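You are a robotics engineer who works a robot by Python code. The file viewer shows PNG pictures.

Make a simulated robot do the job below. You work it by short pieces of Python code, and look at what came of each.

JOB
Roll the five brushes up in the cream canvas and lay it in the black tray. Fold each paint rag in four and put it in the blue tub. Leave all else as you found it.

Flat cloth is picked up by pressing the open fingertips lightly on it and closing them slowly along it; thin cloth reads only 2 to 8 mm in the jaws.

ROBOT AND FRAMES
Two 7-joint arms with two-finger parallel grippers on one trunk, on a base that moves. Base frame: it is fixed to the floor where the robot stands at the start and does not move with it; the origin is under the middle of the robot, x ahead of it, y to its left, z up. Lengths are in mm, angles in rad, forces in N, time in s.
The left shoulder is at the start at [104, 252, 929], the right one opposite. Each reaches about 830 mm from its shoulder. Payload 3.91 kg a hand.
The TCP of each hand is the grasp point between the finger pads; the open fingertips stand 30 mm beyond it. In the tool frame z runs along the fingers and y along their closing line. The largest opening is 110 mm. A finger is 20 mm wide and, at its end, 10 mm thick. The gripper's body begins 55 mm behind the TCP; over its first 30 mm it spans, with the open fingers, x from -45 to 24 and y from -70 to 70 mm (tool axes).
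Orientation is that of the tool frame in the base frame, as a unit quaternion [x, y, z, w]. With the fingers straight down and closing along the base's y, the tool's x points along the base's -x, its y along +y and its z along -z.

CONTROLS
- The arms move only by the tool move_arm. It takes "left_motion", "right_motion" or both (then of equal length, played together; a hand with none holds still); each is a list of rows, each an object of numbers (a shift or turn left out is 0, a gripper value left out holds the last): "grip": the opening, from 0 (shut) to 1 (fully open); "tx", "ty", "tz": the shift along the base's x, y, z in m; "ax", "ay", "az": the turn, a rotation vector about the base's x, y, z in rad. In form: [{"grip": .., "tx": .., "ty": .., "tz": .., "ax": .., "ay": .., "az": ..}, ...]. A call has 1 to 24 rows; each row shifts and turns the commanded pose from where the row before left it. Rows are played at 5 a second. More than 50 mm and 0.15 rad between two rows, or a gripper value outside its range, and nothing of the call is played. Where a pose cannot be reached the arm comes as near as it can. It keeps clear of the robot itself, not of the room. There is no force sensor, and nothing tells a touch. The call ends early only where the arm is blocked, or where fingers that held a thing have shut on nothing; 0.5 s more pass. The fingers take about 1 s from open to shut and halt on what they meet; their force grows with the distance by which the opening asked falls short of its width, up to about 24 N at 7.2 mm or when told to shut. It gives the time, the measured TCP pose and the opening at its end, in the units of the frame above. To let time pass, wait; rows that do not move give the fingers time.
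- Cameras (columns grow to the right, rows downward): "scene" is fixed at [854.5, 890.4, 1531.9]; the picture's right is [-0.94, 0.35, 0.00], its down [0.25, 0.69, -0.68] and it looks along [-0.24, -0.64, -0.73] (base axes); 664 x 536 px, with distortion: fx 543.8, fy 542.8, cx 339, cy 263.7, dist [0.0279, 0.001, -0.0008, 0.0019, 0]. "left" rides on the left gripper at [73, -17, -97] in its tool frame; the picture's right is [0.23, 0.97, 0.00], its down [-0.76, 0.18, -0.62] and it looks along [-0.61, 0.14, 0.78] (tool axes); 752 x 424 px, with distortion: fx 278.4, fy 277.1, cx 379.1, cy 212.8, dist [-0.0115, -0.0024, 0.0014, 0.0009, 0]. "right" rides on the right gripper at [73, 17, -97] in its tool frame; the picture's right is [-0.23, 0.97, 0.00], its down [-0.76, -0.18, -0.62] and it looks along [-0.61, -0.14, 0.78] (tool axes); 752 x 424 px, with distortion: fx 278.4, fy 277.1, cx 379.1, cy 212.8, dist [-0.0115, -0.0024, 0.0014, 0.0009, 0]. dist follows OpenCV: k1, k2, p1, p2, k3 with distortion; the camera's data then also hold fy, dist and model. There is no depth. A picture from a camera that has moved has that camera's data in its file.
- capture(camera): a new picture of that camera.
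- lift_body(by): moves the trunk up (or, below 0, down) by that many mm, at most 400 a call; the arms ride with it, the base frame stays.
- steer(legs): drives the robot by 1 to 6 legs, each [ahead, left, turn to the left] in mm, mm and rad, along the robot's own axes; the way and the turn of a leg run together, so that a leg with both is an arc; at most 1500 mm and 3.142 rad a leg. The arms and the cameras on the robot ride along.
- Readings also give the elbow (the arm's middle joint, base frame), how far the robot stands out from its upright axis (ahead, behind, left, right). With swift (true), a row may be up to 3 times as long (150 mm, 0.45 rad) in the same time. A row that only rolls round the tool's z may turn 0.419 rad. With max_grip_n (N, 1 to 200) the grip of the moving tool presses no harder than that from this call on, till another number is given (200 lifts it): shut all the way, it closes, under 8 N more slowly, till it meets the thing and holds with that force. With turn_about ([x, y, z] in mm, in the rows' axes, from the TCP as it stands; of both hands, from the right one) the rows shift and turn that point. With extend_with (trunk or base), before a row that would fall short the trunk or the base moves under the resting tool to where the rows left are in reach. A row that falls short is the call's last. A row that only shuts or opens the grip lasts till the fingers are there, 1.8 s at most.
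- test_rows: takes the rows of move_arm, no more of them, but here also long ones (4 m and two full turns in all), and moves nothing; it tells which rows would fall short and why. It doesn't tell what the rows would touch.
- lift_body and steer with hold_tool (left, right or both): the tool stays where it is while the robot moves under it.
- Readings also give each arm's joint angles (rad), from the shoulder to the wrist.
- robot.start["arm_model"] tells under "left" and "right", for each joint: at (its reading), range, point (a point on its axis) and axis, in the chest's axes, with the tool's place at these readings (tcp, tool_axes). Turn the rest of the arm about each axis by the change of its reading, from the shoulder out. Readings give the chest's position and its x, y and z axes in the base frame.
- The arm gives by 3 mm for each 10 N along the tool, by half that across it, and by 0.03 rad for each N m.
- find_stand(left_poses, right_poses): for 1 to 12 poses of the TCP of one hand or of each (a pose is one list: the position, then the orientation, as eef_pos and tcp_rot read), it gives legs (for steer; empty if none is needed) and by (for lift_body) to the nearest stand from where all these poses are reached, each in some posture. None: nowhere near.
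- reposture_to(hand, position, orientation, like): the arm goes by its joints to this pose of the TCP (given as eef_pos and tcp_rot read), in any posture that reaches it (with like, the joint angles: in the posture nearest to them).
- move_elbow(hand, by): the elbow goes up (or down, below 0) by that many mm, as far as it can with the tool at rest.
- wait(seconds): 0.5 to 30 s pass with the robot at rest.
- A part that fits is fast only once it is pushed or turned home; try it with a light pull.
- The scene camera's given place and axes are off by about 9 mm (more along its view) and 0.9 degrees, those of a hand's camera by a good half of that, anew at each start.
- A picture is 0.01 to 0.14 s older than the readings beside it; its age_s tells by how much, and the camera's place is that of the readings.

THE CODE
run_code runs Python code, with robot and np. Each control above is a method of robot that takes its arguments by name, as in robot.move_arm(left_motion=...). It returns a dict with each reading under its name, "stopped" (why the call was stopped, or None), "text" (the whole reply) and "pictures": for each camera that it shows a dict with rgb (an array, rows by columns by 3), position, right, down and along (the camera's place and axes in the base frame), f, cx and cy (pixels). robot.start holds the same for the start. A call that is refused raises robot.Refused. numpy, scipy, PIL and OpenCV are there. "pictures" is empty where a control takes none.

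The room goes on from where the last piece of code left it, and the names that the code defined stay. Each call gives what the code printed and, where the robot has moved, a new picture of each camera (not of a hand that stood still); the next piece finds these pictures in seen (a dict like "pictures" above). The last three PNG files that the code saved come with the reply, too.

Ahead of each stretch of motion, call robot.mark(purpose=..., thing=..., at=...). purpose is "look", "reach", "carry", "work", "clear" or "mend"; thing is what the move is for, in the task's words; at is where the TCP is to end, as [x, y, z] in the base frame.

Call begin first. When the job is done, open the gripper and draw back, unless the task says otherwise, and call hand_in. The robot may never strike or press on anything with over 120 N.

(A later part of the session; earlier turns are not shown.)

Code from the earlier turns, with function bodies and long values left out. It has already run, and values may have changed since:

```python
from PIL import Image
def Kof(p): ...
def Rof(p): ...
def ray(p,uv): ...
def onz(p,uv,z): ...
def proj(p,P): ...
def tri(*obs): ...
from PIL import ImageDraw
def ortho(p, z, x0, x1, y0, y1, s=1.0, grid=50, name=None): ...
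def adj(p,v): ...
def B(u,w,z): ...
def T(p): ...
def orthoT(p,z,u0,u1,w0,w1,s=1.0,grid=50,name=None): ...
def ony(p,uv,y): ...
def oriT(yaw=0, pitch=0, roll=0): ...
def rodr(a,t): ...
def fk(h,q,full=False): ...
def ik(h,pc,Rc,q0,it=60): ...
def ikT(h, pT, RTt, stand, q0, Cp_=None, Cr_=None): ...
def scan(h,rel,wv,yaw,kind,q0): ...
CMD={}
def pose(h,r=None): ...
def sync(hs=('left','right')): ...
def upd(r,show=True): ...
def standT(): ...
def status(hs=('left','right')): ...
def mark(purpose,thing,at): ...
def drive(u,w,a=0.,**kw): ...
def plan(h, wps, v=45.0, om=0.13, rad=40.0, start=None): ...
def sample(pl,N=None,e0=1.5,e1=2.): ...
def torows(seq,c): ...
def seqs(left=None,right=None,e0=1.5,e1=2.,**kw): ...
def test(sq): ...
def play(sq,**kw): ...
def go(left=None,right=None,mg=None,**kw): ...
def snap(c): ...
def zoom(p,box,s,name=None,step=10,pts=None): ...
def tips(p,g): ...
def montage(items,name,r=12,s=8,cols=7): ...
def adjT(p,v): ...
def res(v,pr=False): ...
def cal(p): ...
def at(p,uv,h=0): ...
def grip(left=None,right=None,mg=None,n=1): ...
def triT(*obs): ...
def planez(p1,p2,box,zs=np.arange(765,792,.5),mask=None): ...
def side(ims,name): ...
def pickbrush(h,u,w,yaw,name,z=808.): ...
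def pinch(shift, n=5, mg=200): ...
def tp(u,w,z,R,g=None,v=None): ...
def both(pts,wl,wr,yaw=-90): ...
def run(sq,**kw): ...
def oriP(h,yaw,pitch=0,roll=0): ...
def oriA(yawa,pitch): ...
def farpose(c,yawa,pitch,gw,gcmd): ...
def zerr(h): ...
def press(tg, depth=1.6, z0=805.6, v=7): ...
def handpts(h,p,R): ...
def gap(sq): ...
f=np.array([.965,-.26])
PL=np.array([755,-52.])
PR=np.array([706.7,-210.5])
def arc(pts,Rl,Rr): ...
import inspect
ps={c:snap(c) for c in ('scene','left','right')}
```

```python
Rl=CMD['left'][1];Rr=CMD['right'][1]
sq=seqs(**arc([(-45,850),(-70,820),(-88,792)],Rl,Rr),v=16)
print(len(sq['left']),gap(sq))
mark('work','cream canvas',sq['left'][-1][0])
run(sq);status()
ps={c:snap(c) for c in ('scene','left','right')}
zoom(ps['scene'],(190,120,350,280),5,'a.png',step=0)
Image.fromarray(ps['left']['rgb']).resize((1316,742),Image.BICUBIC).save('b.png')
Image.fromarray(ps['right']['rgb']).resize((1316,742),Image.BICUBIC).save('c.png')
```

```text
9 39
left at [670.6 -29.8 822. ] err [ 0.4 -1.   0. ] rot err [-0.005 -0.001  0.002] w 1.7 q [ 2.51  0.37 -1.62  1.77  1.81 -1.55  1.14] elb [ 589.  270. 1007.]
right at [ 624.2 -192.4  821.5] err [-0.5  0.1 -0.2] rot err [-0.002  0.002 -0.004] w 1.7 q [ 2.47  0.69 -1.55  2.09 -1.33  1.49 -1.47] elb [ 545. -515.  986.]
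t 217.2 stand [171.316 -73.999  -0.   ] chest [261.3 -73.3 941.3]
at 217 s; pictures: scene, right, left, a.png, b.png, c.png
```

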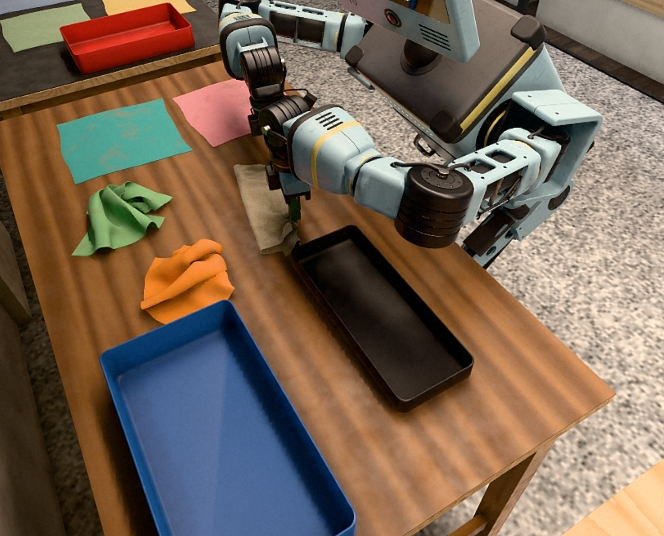

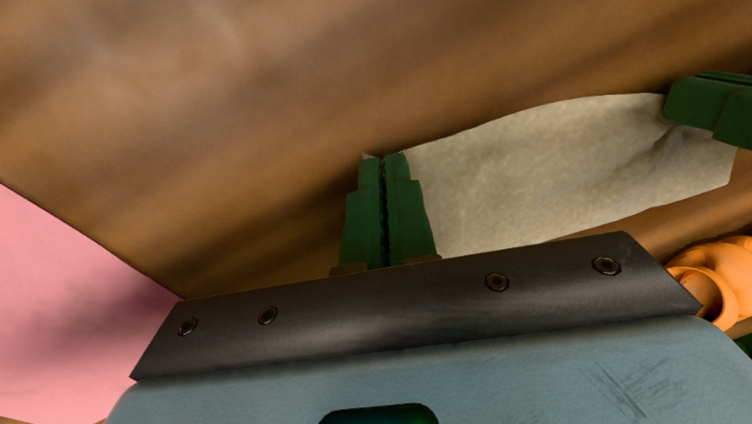

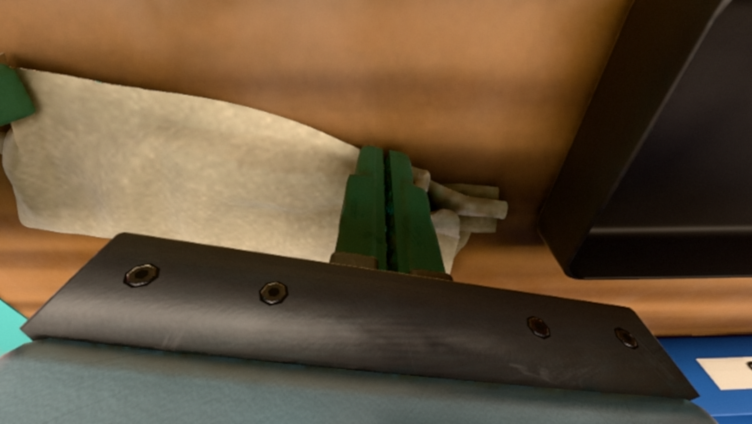

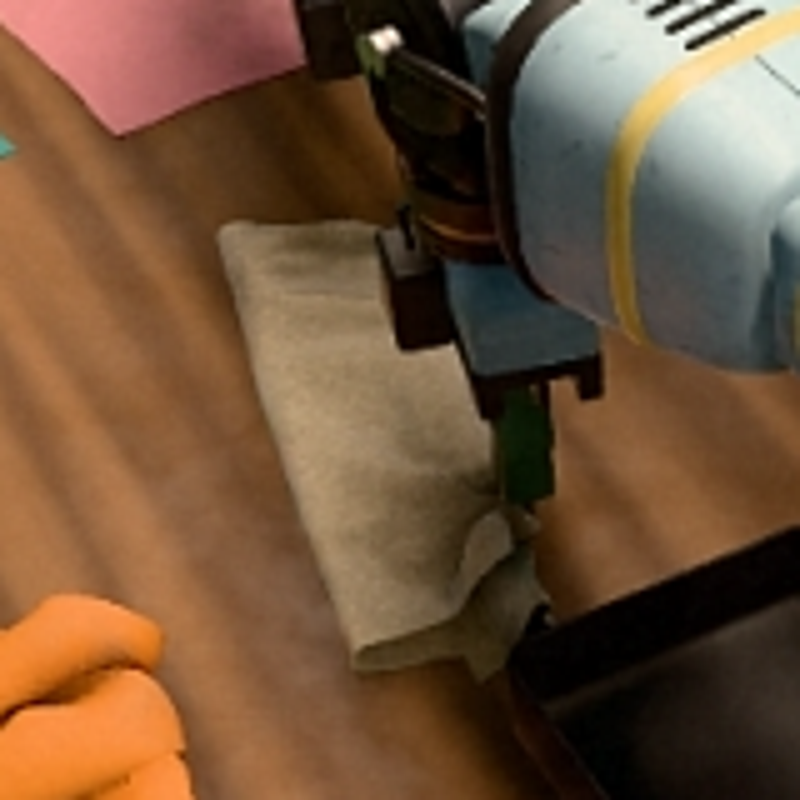

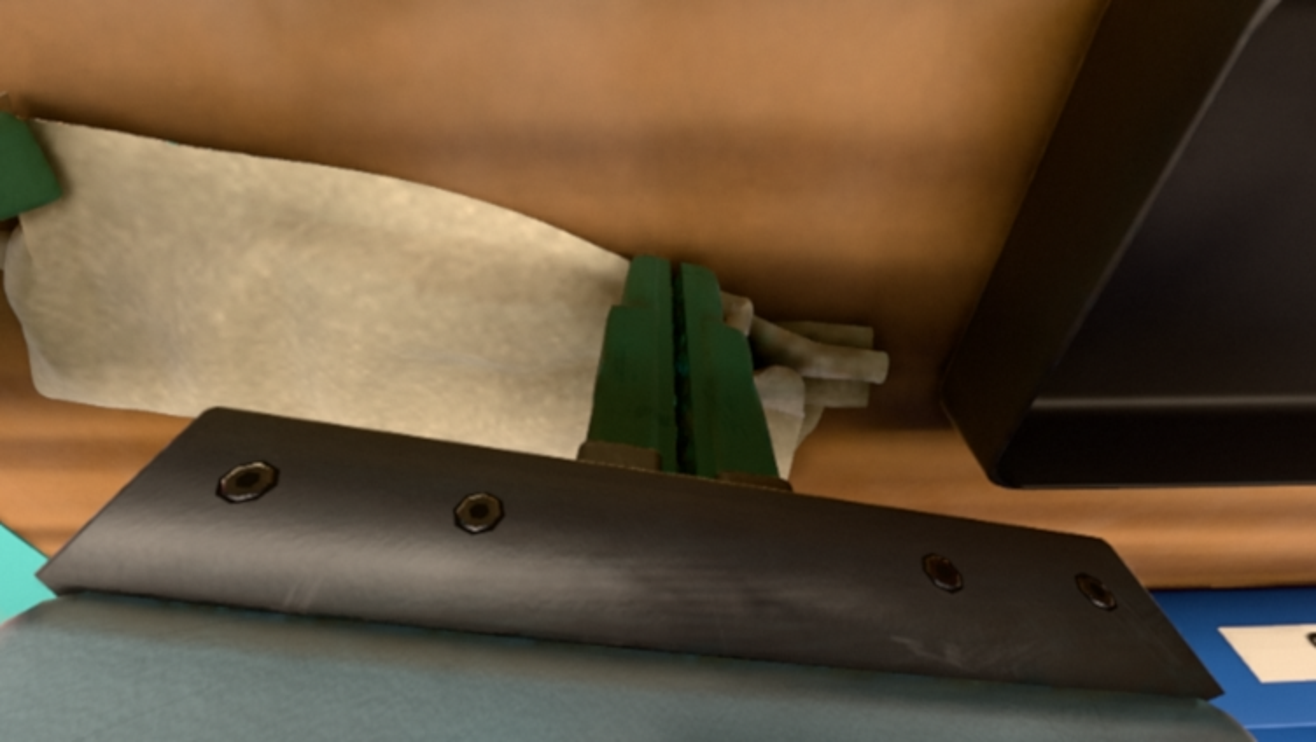

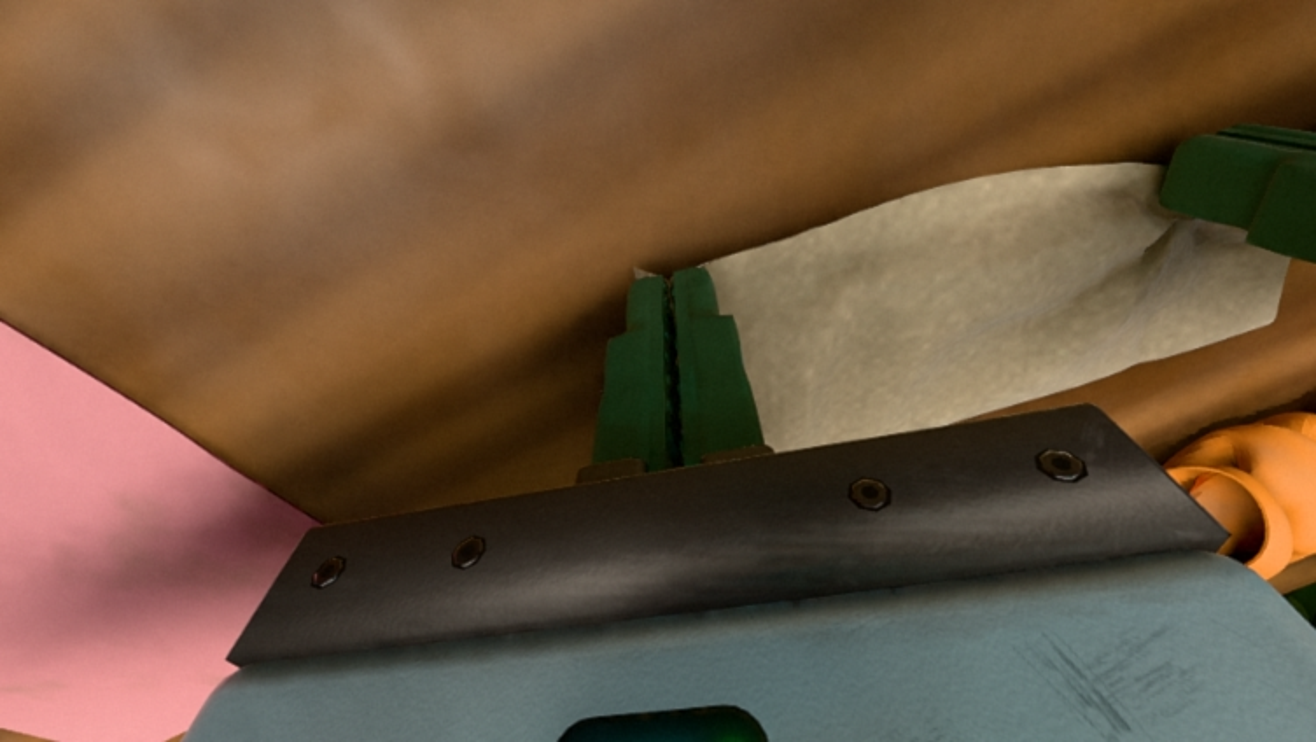

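```python
ims=[]
for c in ('scene','left','right'):
    im=orthoT(cal(ps[c]),785,580,820,-280,80,2.0,20)
    ims.append(im)
print(type(ims[0]),ims[0].size if hasattr(ims[0],'size') else None)
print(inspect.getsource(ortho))
```

```text
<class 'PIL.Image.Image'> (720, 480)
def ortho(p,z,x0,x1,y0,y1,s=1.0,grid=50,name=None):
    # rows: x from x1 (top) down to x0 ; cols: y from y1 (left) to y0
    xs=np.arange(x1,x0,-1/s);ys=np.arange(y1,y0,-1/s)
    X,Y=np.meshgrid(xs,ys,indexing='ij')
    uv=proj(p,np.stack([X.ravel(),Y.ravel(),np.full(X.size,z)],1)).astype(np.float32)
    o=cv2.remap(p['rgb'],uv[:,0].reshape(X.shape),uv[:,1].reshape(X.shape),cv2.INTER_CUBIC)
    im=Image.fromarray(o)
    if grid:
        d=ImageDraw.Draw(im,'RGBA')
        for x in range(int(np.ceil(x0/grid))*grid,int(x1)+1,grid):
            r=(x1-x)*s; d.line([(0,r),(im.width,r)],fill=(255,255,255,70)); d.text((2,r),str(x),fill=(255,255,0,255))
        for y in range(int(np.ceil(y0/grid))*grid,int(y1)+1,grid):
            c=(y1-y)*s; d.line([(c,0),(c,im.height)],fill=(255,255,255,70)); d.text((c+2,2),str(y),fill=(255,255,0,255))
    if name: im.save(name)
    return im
at 217 s; pictures: none, as the robot has not moved
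```

```python
def pixT(u,w,u1,w1,s): return ((w1-w)*s,(u1-u)*s)
for im in ims:
    d=ImageDraw.Draw(im)
    for a in (0,-48):
        d.line([pixT(*(PL+a*f),820,80,2),pixT(*(PR+a*f),820,80,2)],fill=(255,0,255))
ims[0].save('a.png');ims[1].save('b.png');ims[2].save('c.png')
```

```text
at 217 s; pictures: a.png, b.png, c.png
```

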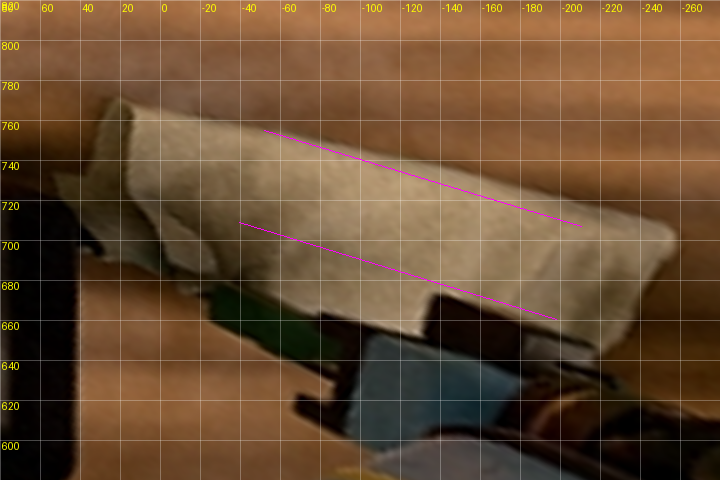

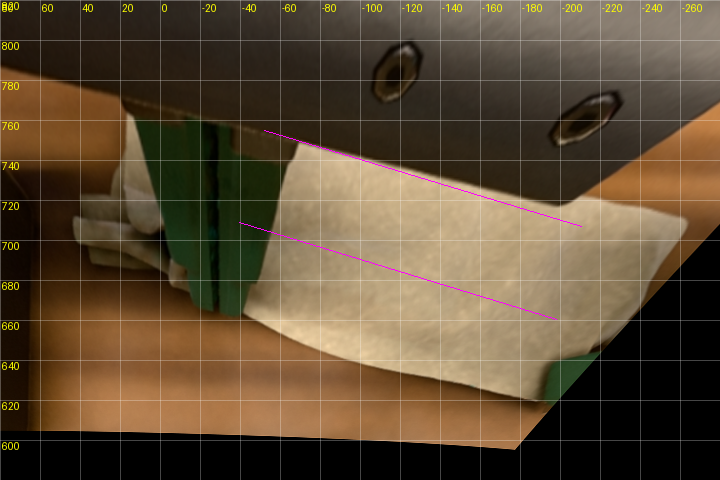

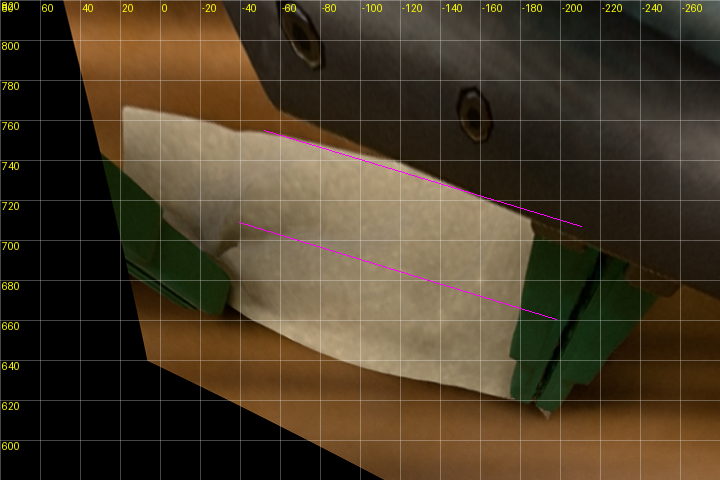

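```python
for h in ('left','right'): CMD[h][2]=2.
pl=CMD['left'][0].copy();pr=CMD['right'][0].copy();f3=np.r_[f,0]
RL=oriP('left',-104)
sq1=seqs(left=[(pl+[0,0,-3],None,18),(pl-14*f3+[0,0,4],None,18,10)],right=[(pr+[0,0,-3],None,18),(pr-14*f3+[0,0,4],None,18,10)],v=1.2,rad=1)
print(len(sq1['left']),gap(sq1))
mark('clear','cream canvas',pl-14*f3+[0,0,4])
run(sq1);status()
sq=seqs(left=[(pl-16*f3+[0,0,45],None,18),((690,-75,905),oriP('left',-60),50),((704,-128,890),RL,88)],right=[(pr-16*f3+[0,0,45],None,18),((600,-400,960),oriP('right',-15,0,0),40)],v=40,rad=25)
print(len(sq['left']),gap(sq),test(sq))
ps={c:snap(c) for c in ('scene','left','right')}
zoom(ps['scene'],(190,120,350,280),5,'a.png',step=0)
```

```text
6 39
left at [657.4 -25.8 826.4] err [ 0.8 -0.6  0.4] rot err [-0.001 -0.002  0.002] w 18.6 q [ 2.52  0.39 -1.61  1.83  1.82 -1.56  1.18] elb [ 587.  277. 1010.]
right at [ 610.5 -188.6  826. ] err [-0.7  0.3  0.3] rot err [-0.001 -0.001 -0.002] w 18.5 q [ 2.48  0.69 -1.53  2.13 -1.32  1.49 -1.43] elb [ 545. -514.  989.]
t 219.1 stand [171.316 -73.999  -0.   ] chest [261.2 -73.4 941.3]
15 33 every row is in reach
at 219 s; pictures: scene, right, left, a.png
```

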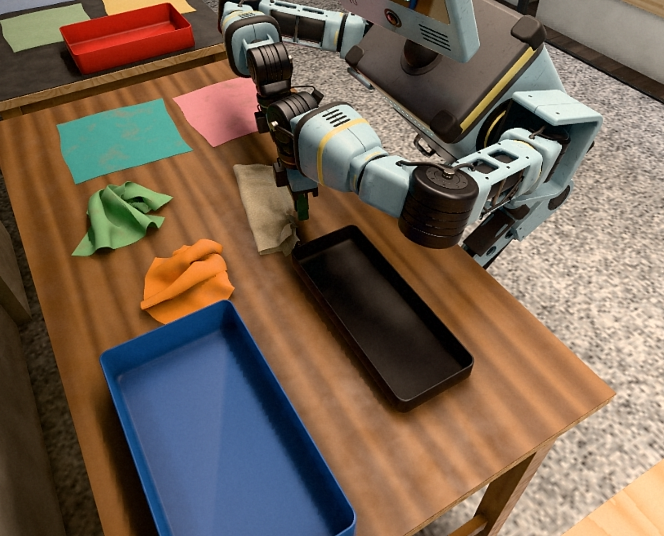

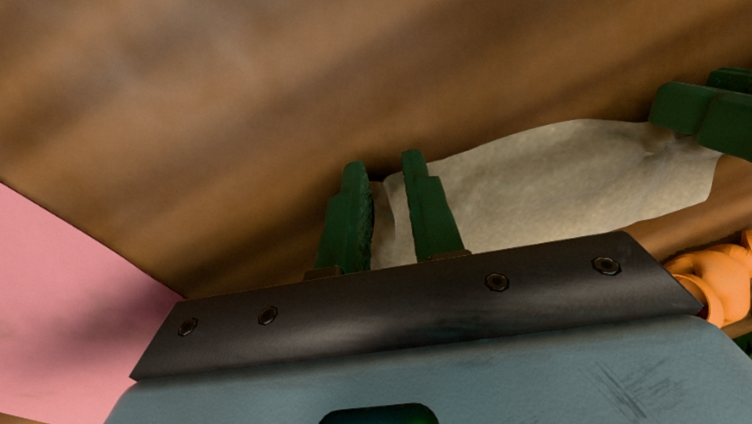

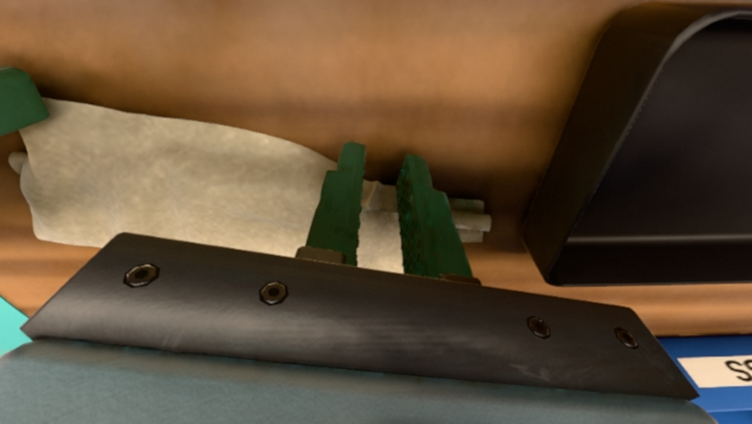

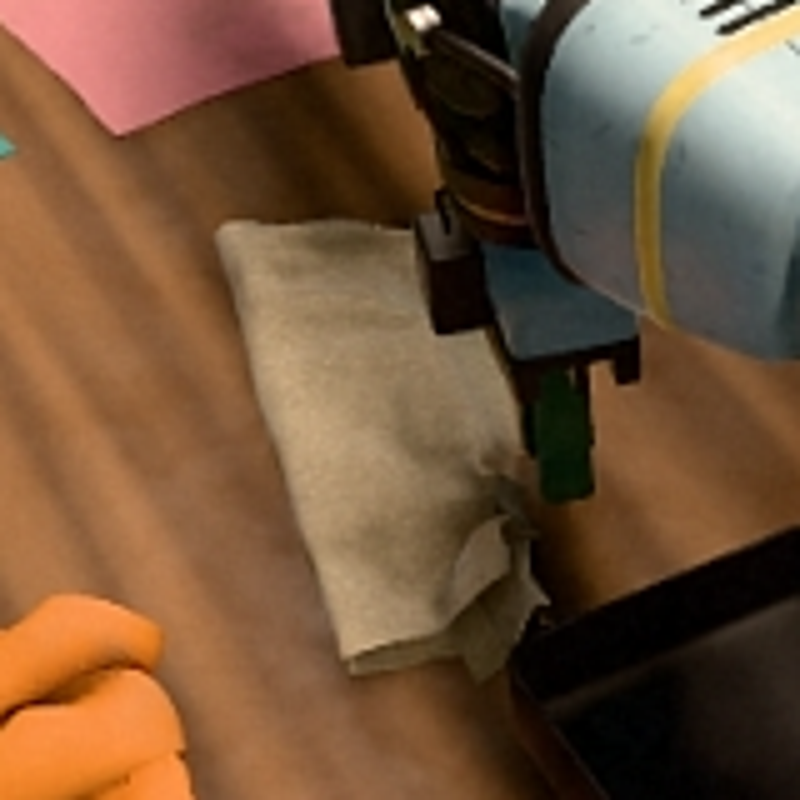

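```python
mark('reach','rolled canvas with brushes',(704,-128,890))
k=7
play({h:s[:k] for h,s in sq.items()});status()
p1={c:snap(c) for c in ('left','right')}
play({h:s[k:] for h,s in sq.items()});status()
ps={c:snap(c) for c in ('scene','left','right')}
ims=[orthoT(cal(p),786,600,800,-280,80,2.0,20) for p in (p1['left'],p1['right'],ps['left'],ps['scene'])]
def stack(ims,name):
    im=Image.new('RGB',(max(i.width for i in ims),sum(i.height for i in ims)));y=0
    for i in ims: im.paste(i,(0,y));y+=i.height
    im.save(name);return im
for im in ims:
    d=ImageDraw.Draw(im)
    for a in (0,-48):
        d.line([pixT(*(PL+a*f),800,80,2),pixT(*(PR+a*f),800,80,2)],fill=(255,0,255))
stack(ims[:2],'a.png');stack(ims[2:],'b.png')
Image.fromarray(ps['left']['rgb']).resize((1316,742),Image.BICUBIC).save('c.png')
```

```text
left at [684.1 -68.  898. ] err [ 0.  -0.3  0.4] rot err [-0.002  0.002 -0.003] w 45.6 q [ 2.57  0.22 -1.49  1.53  1.88 -1.72  0.43] elb [ 593.  222. 1032.]
right at [ 604.6 -270.6  903. ] err [-1.1  0.1 -0. ] rot err [ 0.003  0.    -0.004] w 26.5 q [ 2.62  0.88 -1.45  2.11 -1.14  1.7  -1.59] elb [ 494. -564. 1015.]
t 221.1 stand [171.433 -73.919  -0.   ] chest [261.2 -73.3 941.9]
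left at [ 703.7 -128.5  889.8] err [-0.3 -0.5 -0.2] rot err [ 0.     0.002 -0.004] w 86.7 q [ 2.51  0.02 -1.44  1.28  1.79 -1.77 -0.51] elb [ 599.  153. 1015.]
right at [ 599.3 -400.3  959.6] err [-0.7 -0.3 -0.4] rot err [0.003 0.003 0.   ] w 38.5 q [ 2.71  1.12 -1.4   1.99 -1.12  2.   -1.89] elb [ 426. -613. 1008.]
t 223.2 stand [171.433 -73.919  -0.   ] chest [261.2 -73.3 942.1]
at 223 s; pictures: scene, right, left, a.png, b.png, c.png
```

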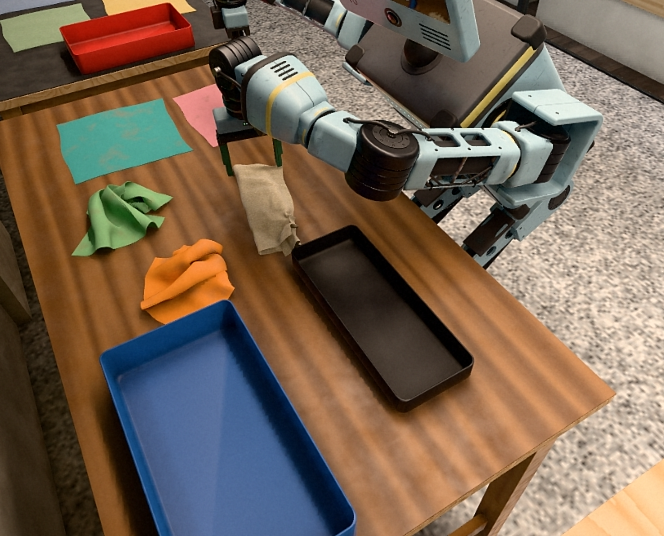

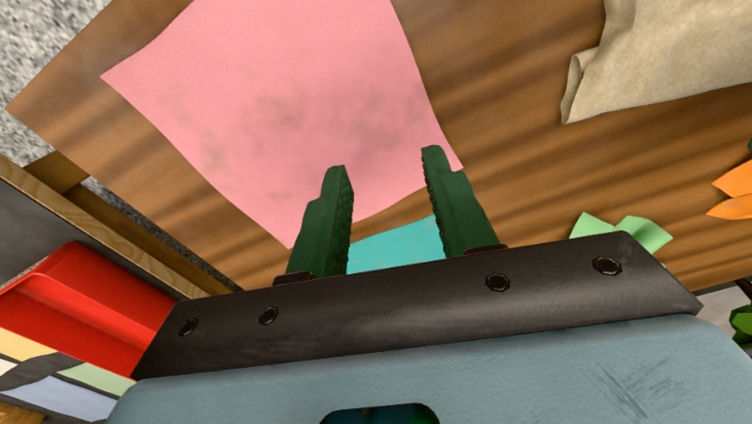

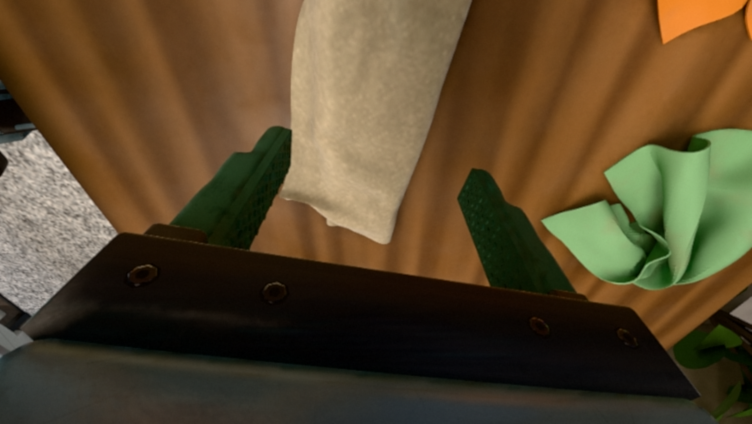

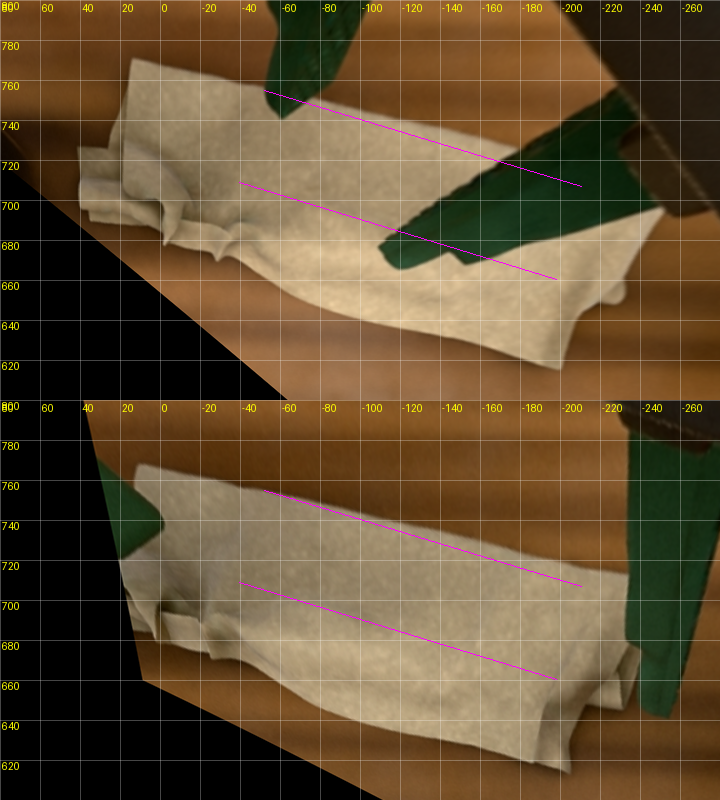

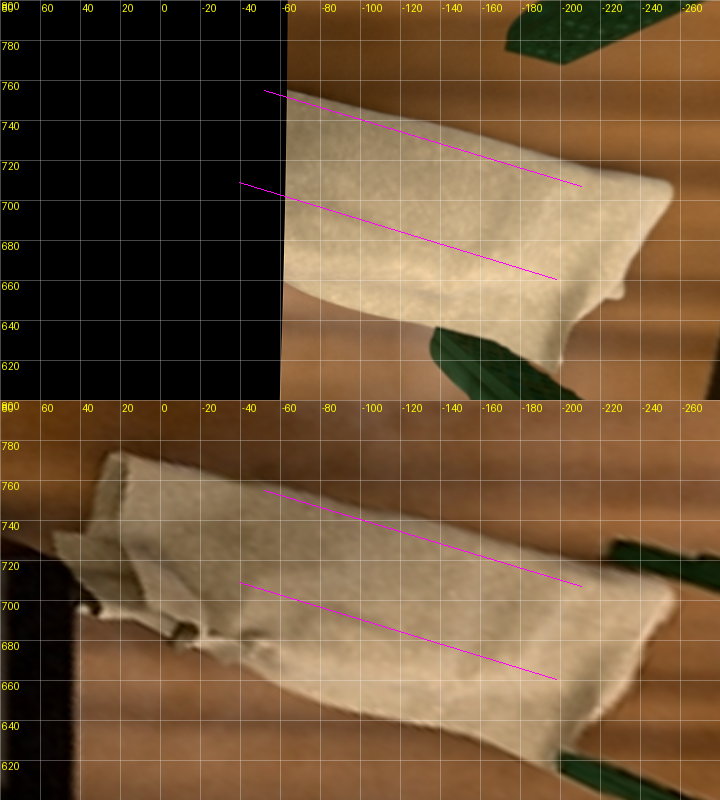

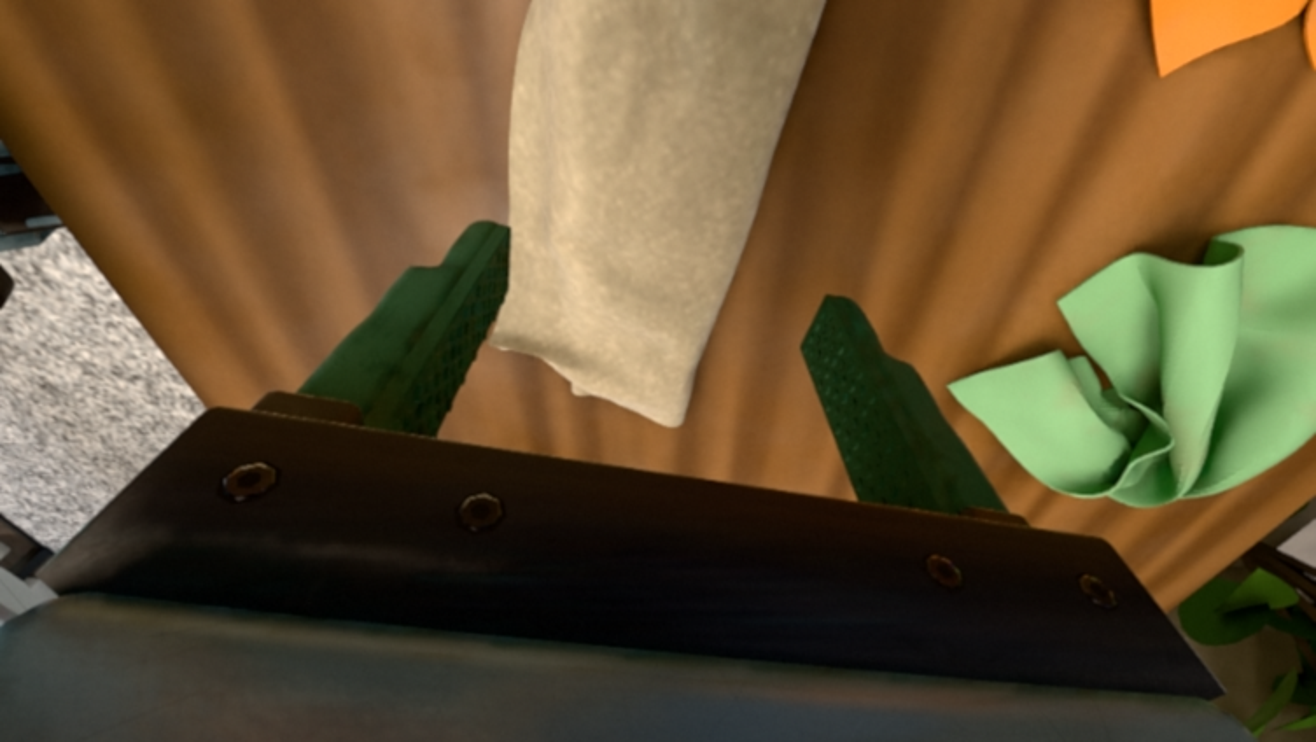

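```python
RL=oriP('left',-103.5)
mark('reach','rolled canvas with brushes',(706,-124,807))
run(seqs(left=[((706,-124,835),RL,82),((706,-124,824),RL,82,10)],v=25,rad=5));status(['left'])
p2=snap('left')
press({'left':(706,-124,RL,82)},depth=1.0,z0=806.6)
p3=snap('left')
stack([Image.fromarray(p2['rgb']),Image.fromarray(p3['rgb'])],'a.png');status(['left'])
```

```text
left at [ 706.  -124.4  823.9] err [-0.  -0.4 -0.1] rot err [ 0.     0.002 -0.005] w 81.9 q [ 2.41  0.05 -1.52  1.37  1.72 -1.67 -0.48] elb [606. 165. 982.]
t 224.7 stand [171.316 -73.999  -0.   ] chest [260.9 -73.3 943.1]
give {'left': np.float64(1.1)} z {'left': np.float64(807.6)}
left at [ 706.  -124.3  807.6] err [ 0.  -0.3  1. ] rot err [ 0.     0.002 -0.005] w 81.9 q [ 2.38  0.06 -1.53  1.38  1.69 -1.65 -0.47] elb [608. 166. 972.]
t 225.9 stand [171.414 -74.018  -0.   ] chest [260.8 -73.4 943.1]
at 226 s; pictures: scene, left, a.png
```

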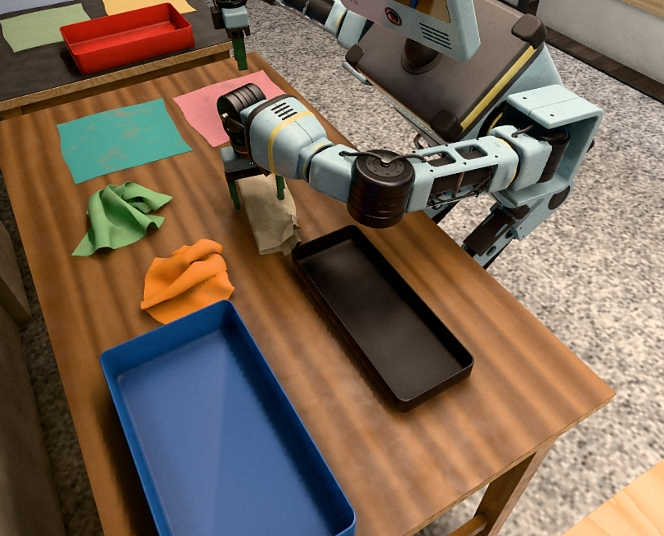

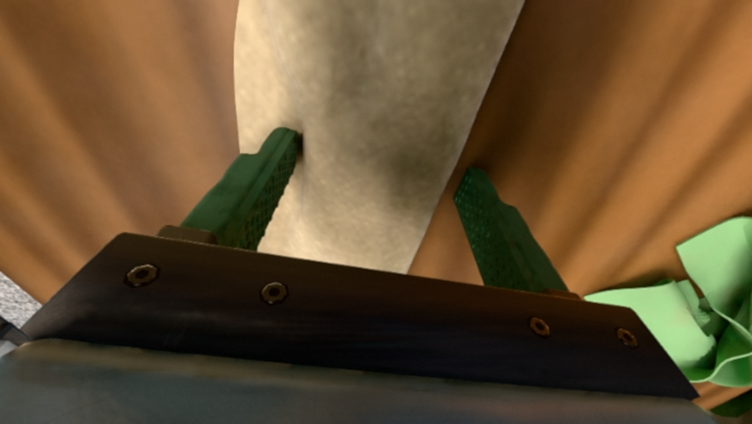

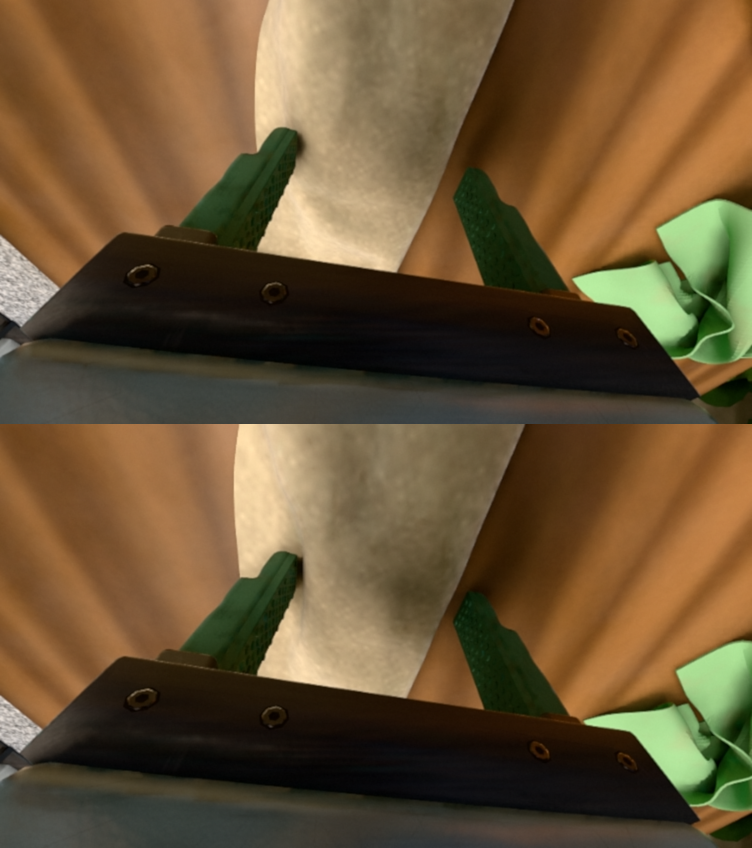

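```python
c=CMD['left']
play({'left':[[c[0],c[1],g] for g in (74,66,58,50,30,0)]},max_grip_n=12);status(['left'])
p3=snap('left');p4=snap('scene')
zoom(p4,(190,120,350,280),5,'a.png',step=0)
```

```text
left at [ 705.4 -124.3  807.8] err [-0.6 -0.3  1.2] rot err [-0.002  0.001  0.   ] w 48.3 q [ 2.38  0.06 -1.52  1.39  1.69 -1.65 -0.46] elb [609. 167. 972.]
t 229.1 stand [171.414 -74.018  -0.   ] chest [260.7 -73.3 943.1]
at 229 s; pictures: scene, left, a.png
```

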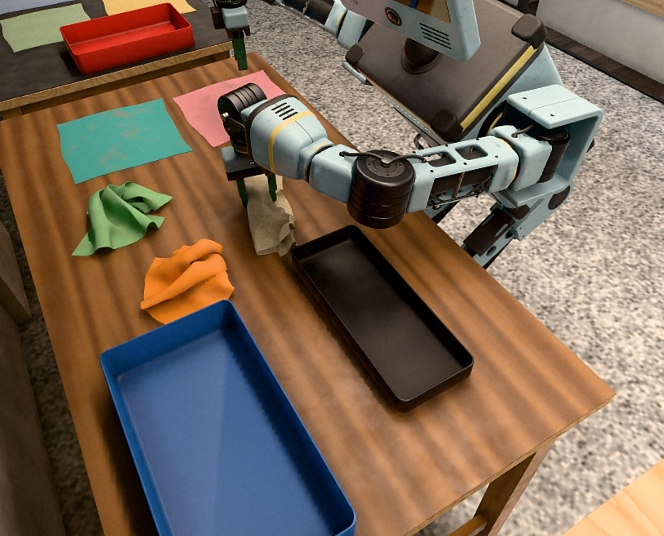

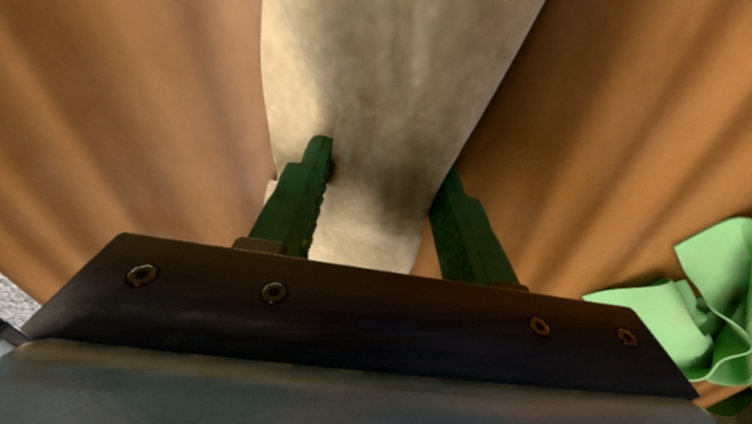

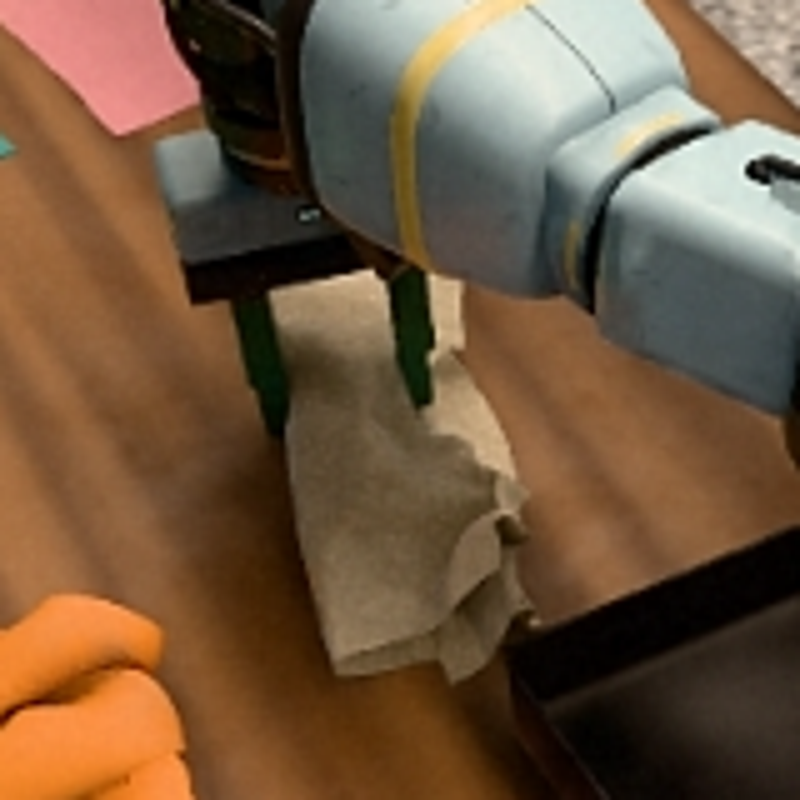

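```python
mark('carry','rolled canvas with brushes',(690,250,830))
run(seqs(left=[((706,-124,823),None,None)],v=5));status(['left'])
p3=snap('left')
r=robot.wait(seconds=1.5);upd(r);status(['left'])
p5=snap('left');p4=snap('scene')
zoom(p4,(190,120,350,280),5,'a.png',step=0)
stack([Image.fromarray(p3['rgb']),Image.fromarray(p5['rgb'])],'b.png')
print(np.abs(p3['rgb'].astype(int)-p5['rgb']).mean())
```

```text
left at [ 705.9 -124.5  823.4] err [-0.1 -0.5  0.4] rot err [-0.002 -0.002  0.   ] w 48.2 q [ 2.4   0.05 -1.5   1.38  1.7  -1.67 -0.47] elb [608. 166. 979.]
t 231.0 stand [171.414 -74.018  -0.   ] chest [260.9 -73.3 943.1]
left at [ 705.9 -124.4  823.2] err [-0.1 -0.4  0.2] rot err [-0.002 -0.002  0.   ] w 48.2 q [ 2.4   0.05 -1.5   1.38  1.7  -1.67 -0.47] elb [608. 166. 979.]
t 232.8 stand [171.414 -74.018  -0.   ] chest [260.9 -73.3 943.1]
12.357049963200856
at 233 s; pictures: scene, left, a.png, b.png
```

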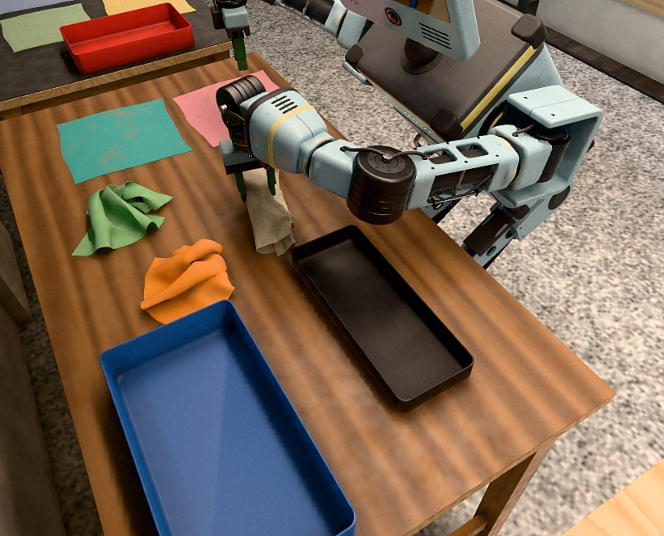

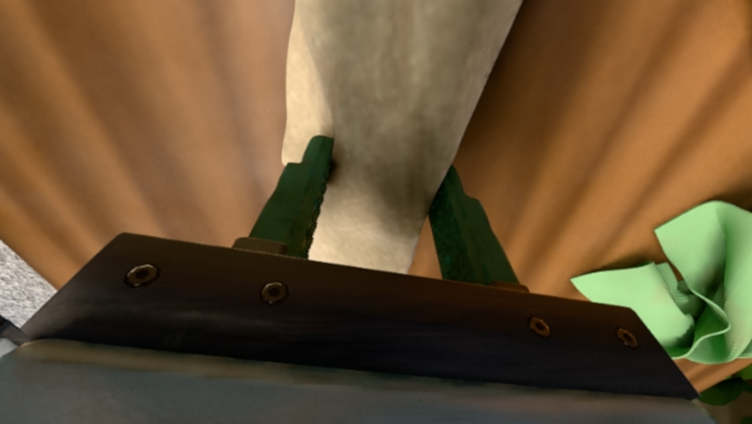

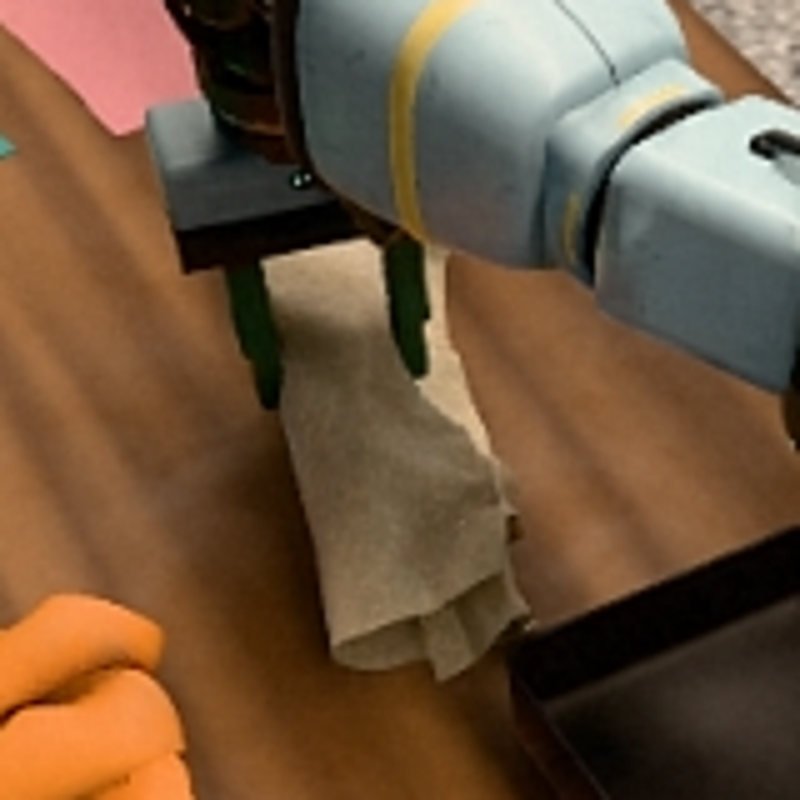

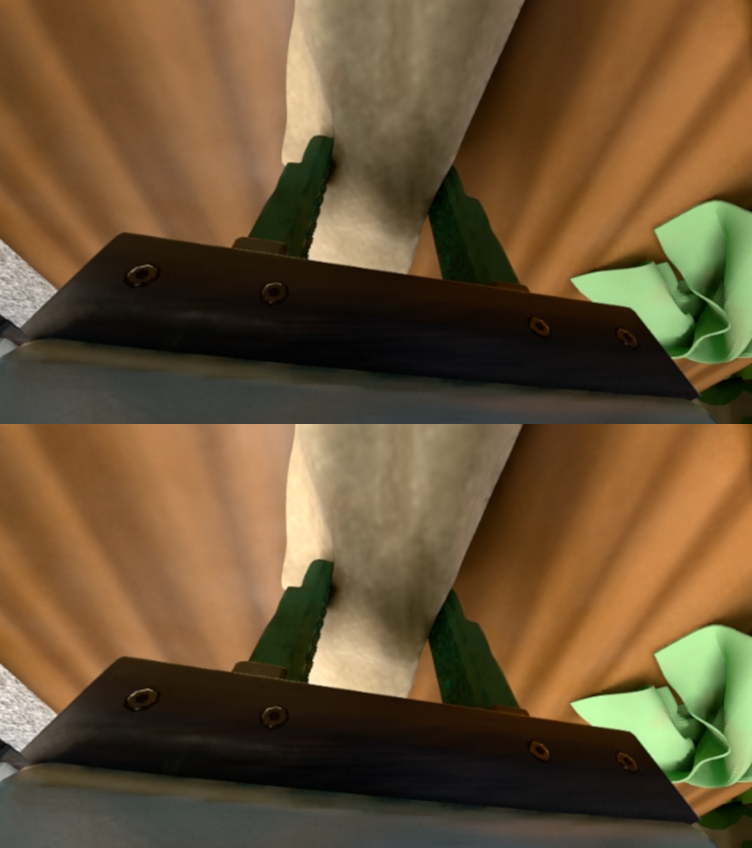

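```python
run(seqs(left=[((703,-122,858),oriP('left',-97),None)],v=8));status(['left'])
p5=snap('left');p4=snap('scene');p6=snap('right')
zoom(p4,(190,120,350,280),5,'a.png',step=0)
zoom(p6,(500,0,752,200),4,'b.png',step=0)
```

```text
left at [ 703.6 -122.5  858.7] err [ 0.6 -0.5  0.7] rot err [-0.001 -0.002 -0.   ] w 48.2 q [ 2.47  0.05 -1.48  1.36  1.76 -1.71 -0.36] elb [ 603.  166. 1001.]
t 234.4 stand [171.414 -74.018  -0.   ] chest [261.1 -73.3 941.9]
at 235 s; pictures: scene, left, a.png, b.png
```

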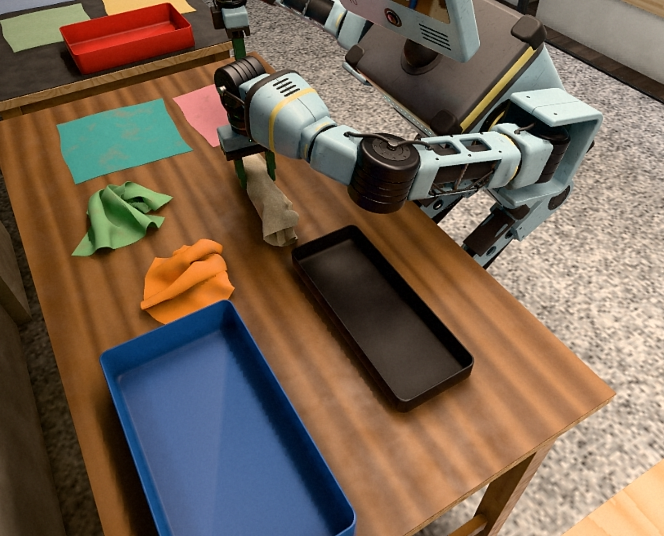

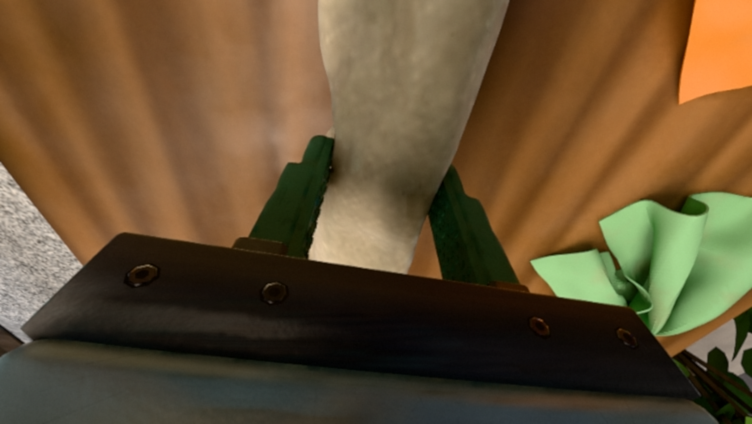

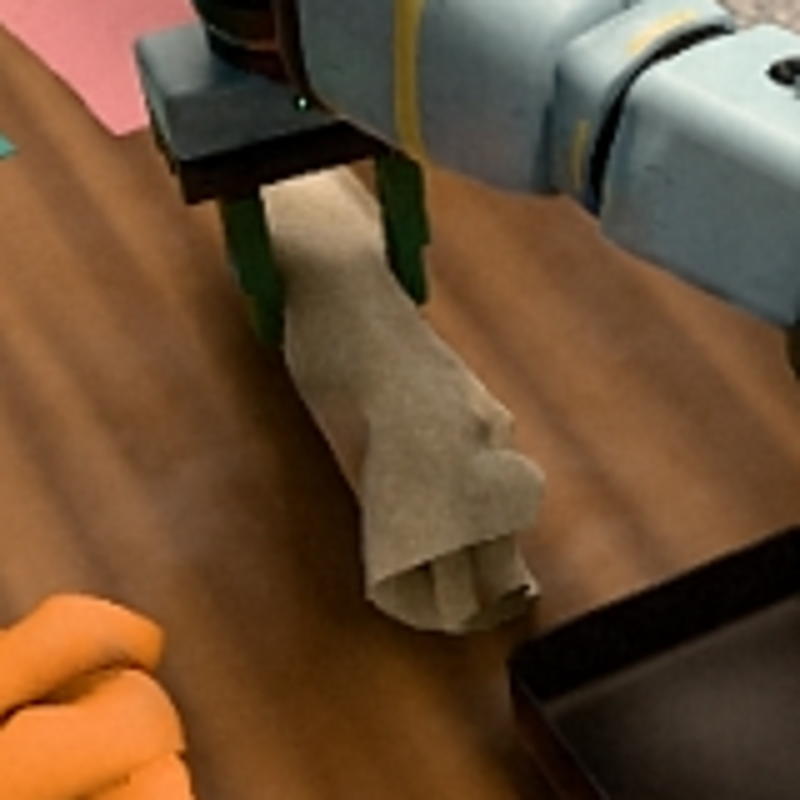

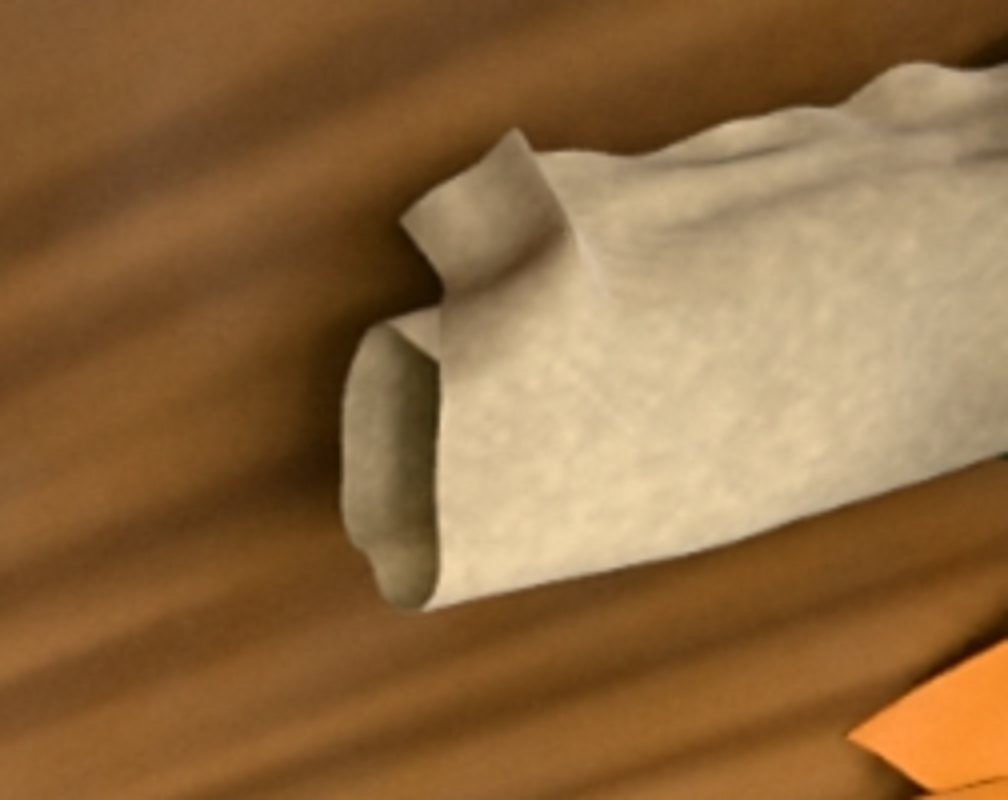

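```python
for h in (0,20,40,50,60,70,80,90): print(h,'right end front',at(p6,(606,152),h),'left end front',at(p4,(190+368/5,120+598/5),h),'left end bottom',at(p4,(190+455/5,120+632/5),h), 'left rear',at(p4,(190+538/5,120+590/5),h))
```

```text
0 right end front [ 771.2 -208.   777.4] left end front [747.1 -15.4 777.4] left end bottom [726.4  19.2 777.4] left rear [688.1  15.5 777.4]
20 right end front [ 754.2 -219.4  797.4] left end front [753.8   4.  797.4] left end bottom [733.7  37.7 797.4] left rear [696.5  34.1 797.4]
40 right end front [ 737.3 -230.9  817.4] left end front [760.6  23.4 817.4] left end bottom [741.   56.2 817.4] left rear [704.8  52.7 817.4]
50 right end front [ 728.8 -236.6  827.4] left end front [764.   33.1 827.4] left end bottom [744.7  65.4 827.4] left rear [709.   62.  827.4]
60 right end front [ 720.3 -242.3  837.4] left end front [767.3  42.8 837.4] left end bottom [748.3  74.6 837.4] left rear [713.1  71.3 837.4]
70 right end front [ 711.8 -248.   847.4] left end front [770.7  52.6 847.4] left end bottom [752.   83.9 847.4] left rear [717.3  80.6 847.4]
80 right end front [ 703.3 -253.7  857.4] left end front [774.1  62.3 857.4] left end bottom [755.6  93.1 857.4] left rear [721.5  89.9 857.4]
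90 right end front [ 694.9 -259.4  867.4] left end front [777.5  72.  867.4] left end bottom [759.3 102.4 867.4] left rear [725.6  99.2 867.4]
at 235 s; pictures: none, as the robot has not moved
```

```python
R90=oriP('left',-90)
sq=seqs(left=[((700,-118,910),oriP('left',-94),None,14),((696,230,910),R90,None,32),((696,258,885),R90,None,18)],rad=35,e0=2,e1=2.5)
print(len(sq['left']))
run(sq);status(['left'])
p5=snap('left');p4=snap('scene')
zoom(p4,(270,200,490,420),4,'a.png',step=0)
```

```text
19
left at [696.2 258.  885.4] err [ 0.2 -0.   0.4] rot err [ 0.001  0.004 -0.   ] w 48.2 q [ 2.53  1.02 -1.48  1.76  1.78 -1.86 -0.78] elb [471. 445. 985.]
t 238.7 stand [171.316 -73.999  -0.   ] chest [260.9 -73.3 942.4]
at 239 s; pictures: scene, left, a.png
```

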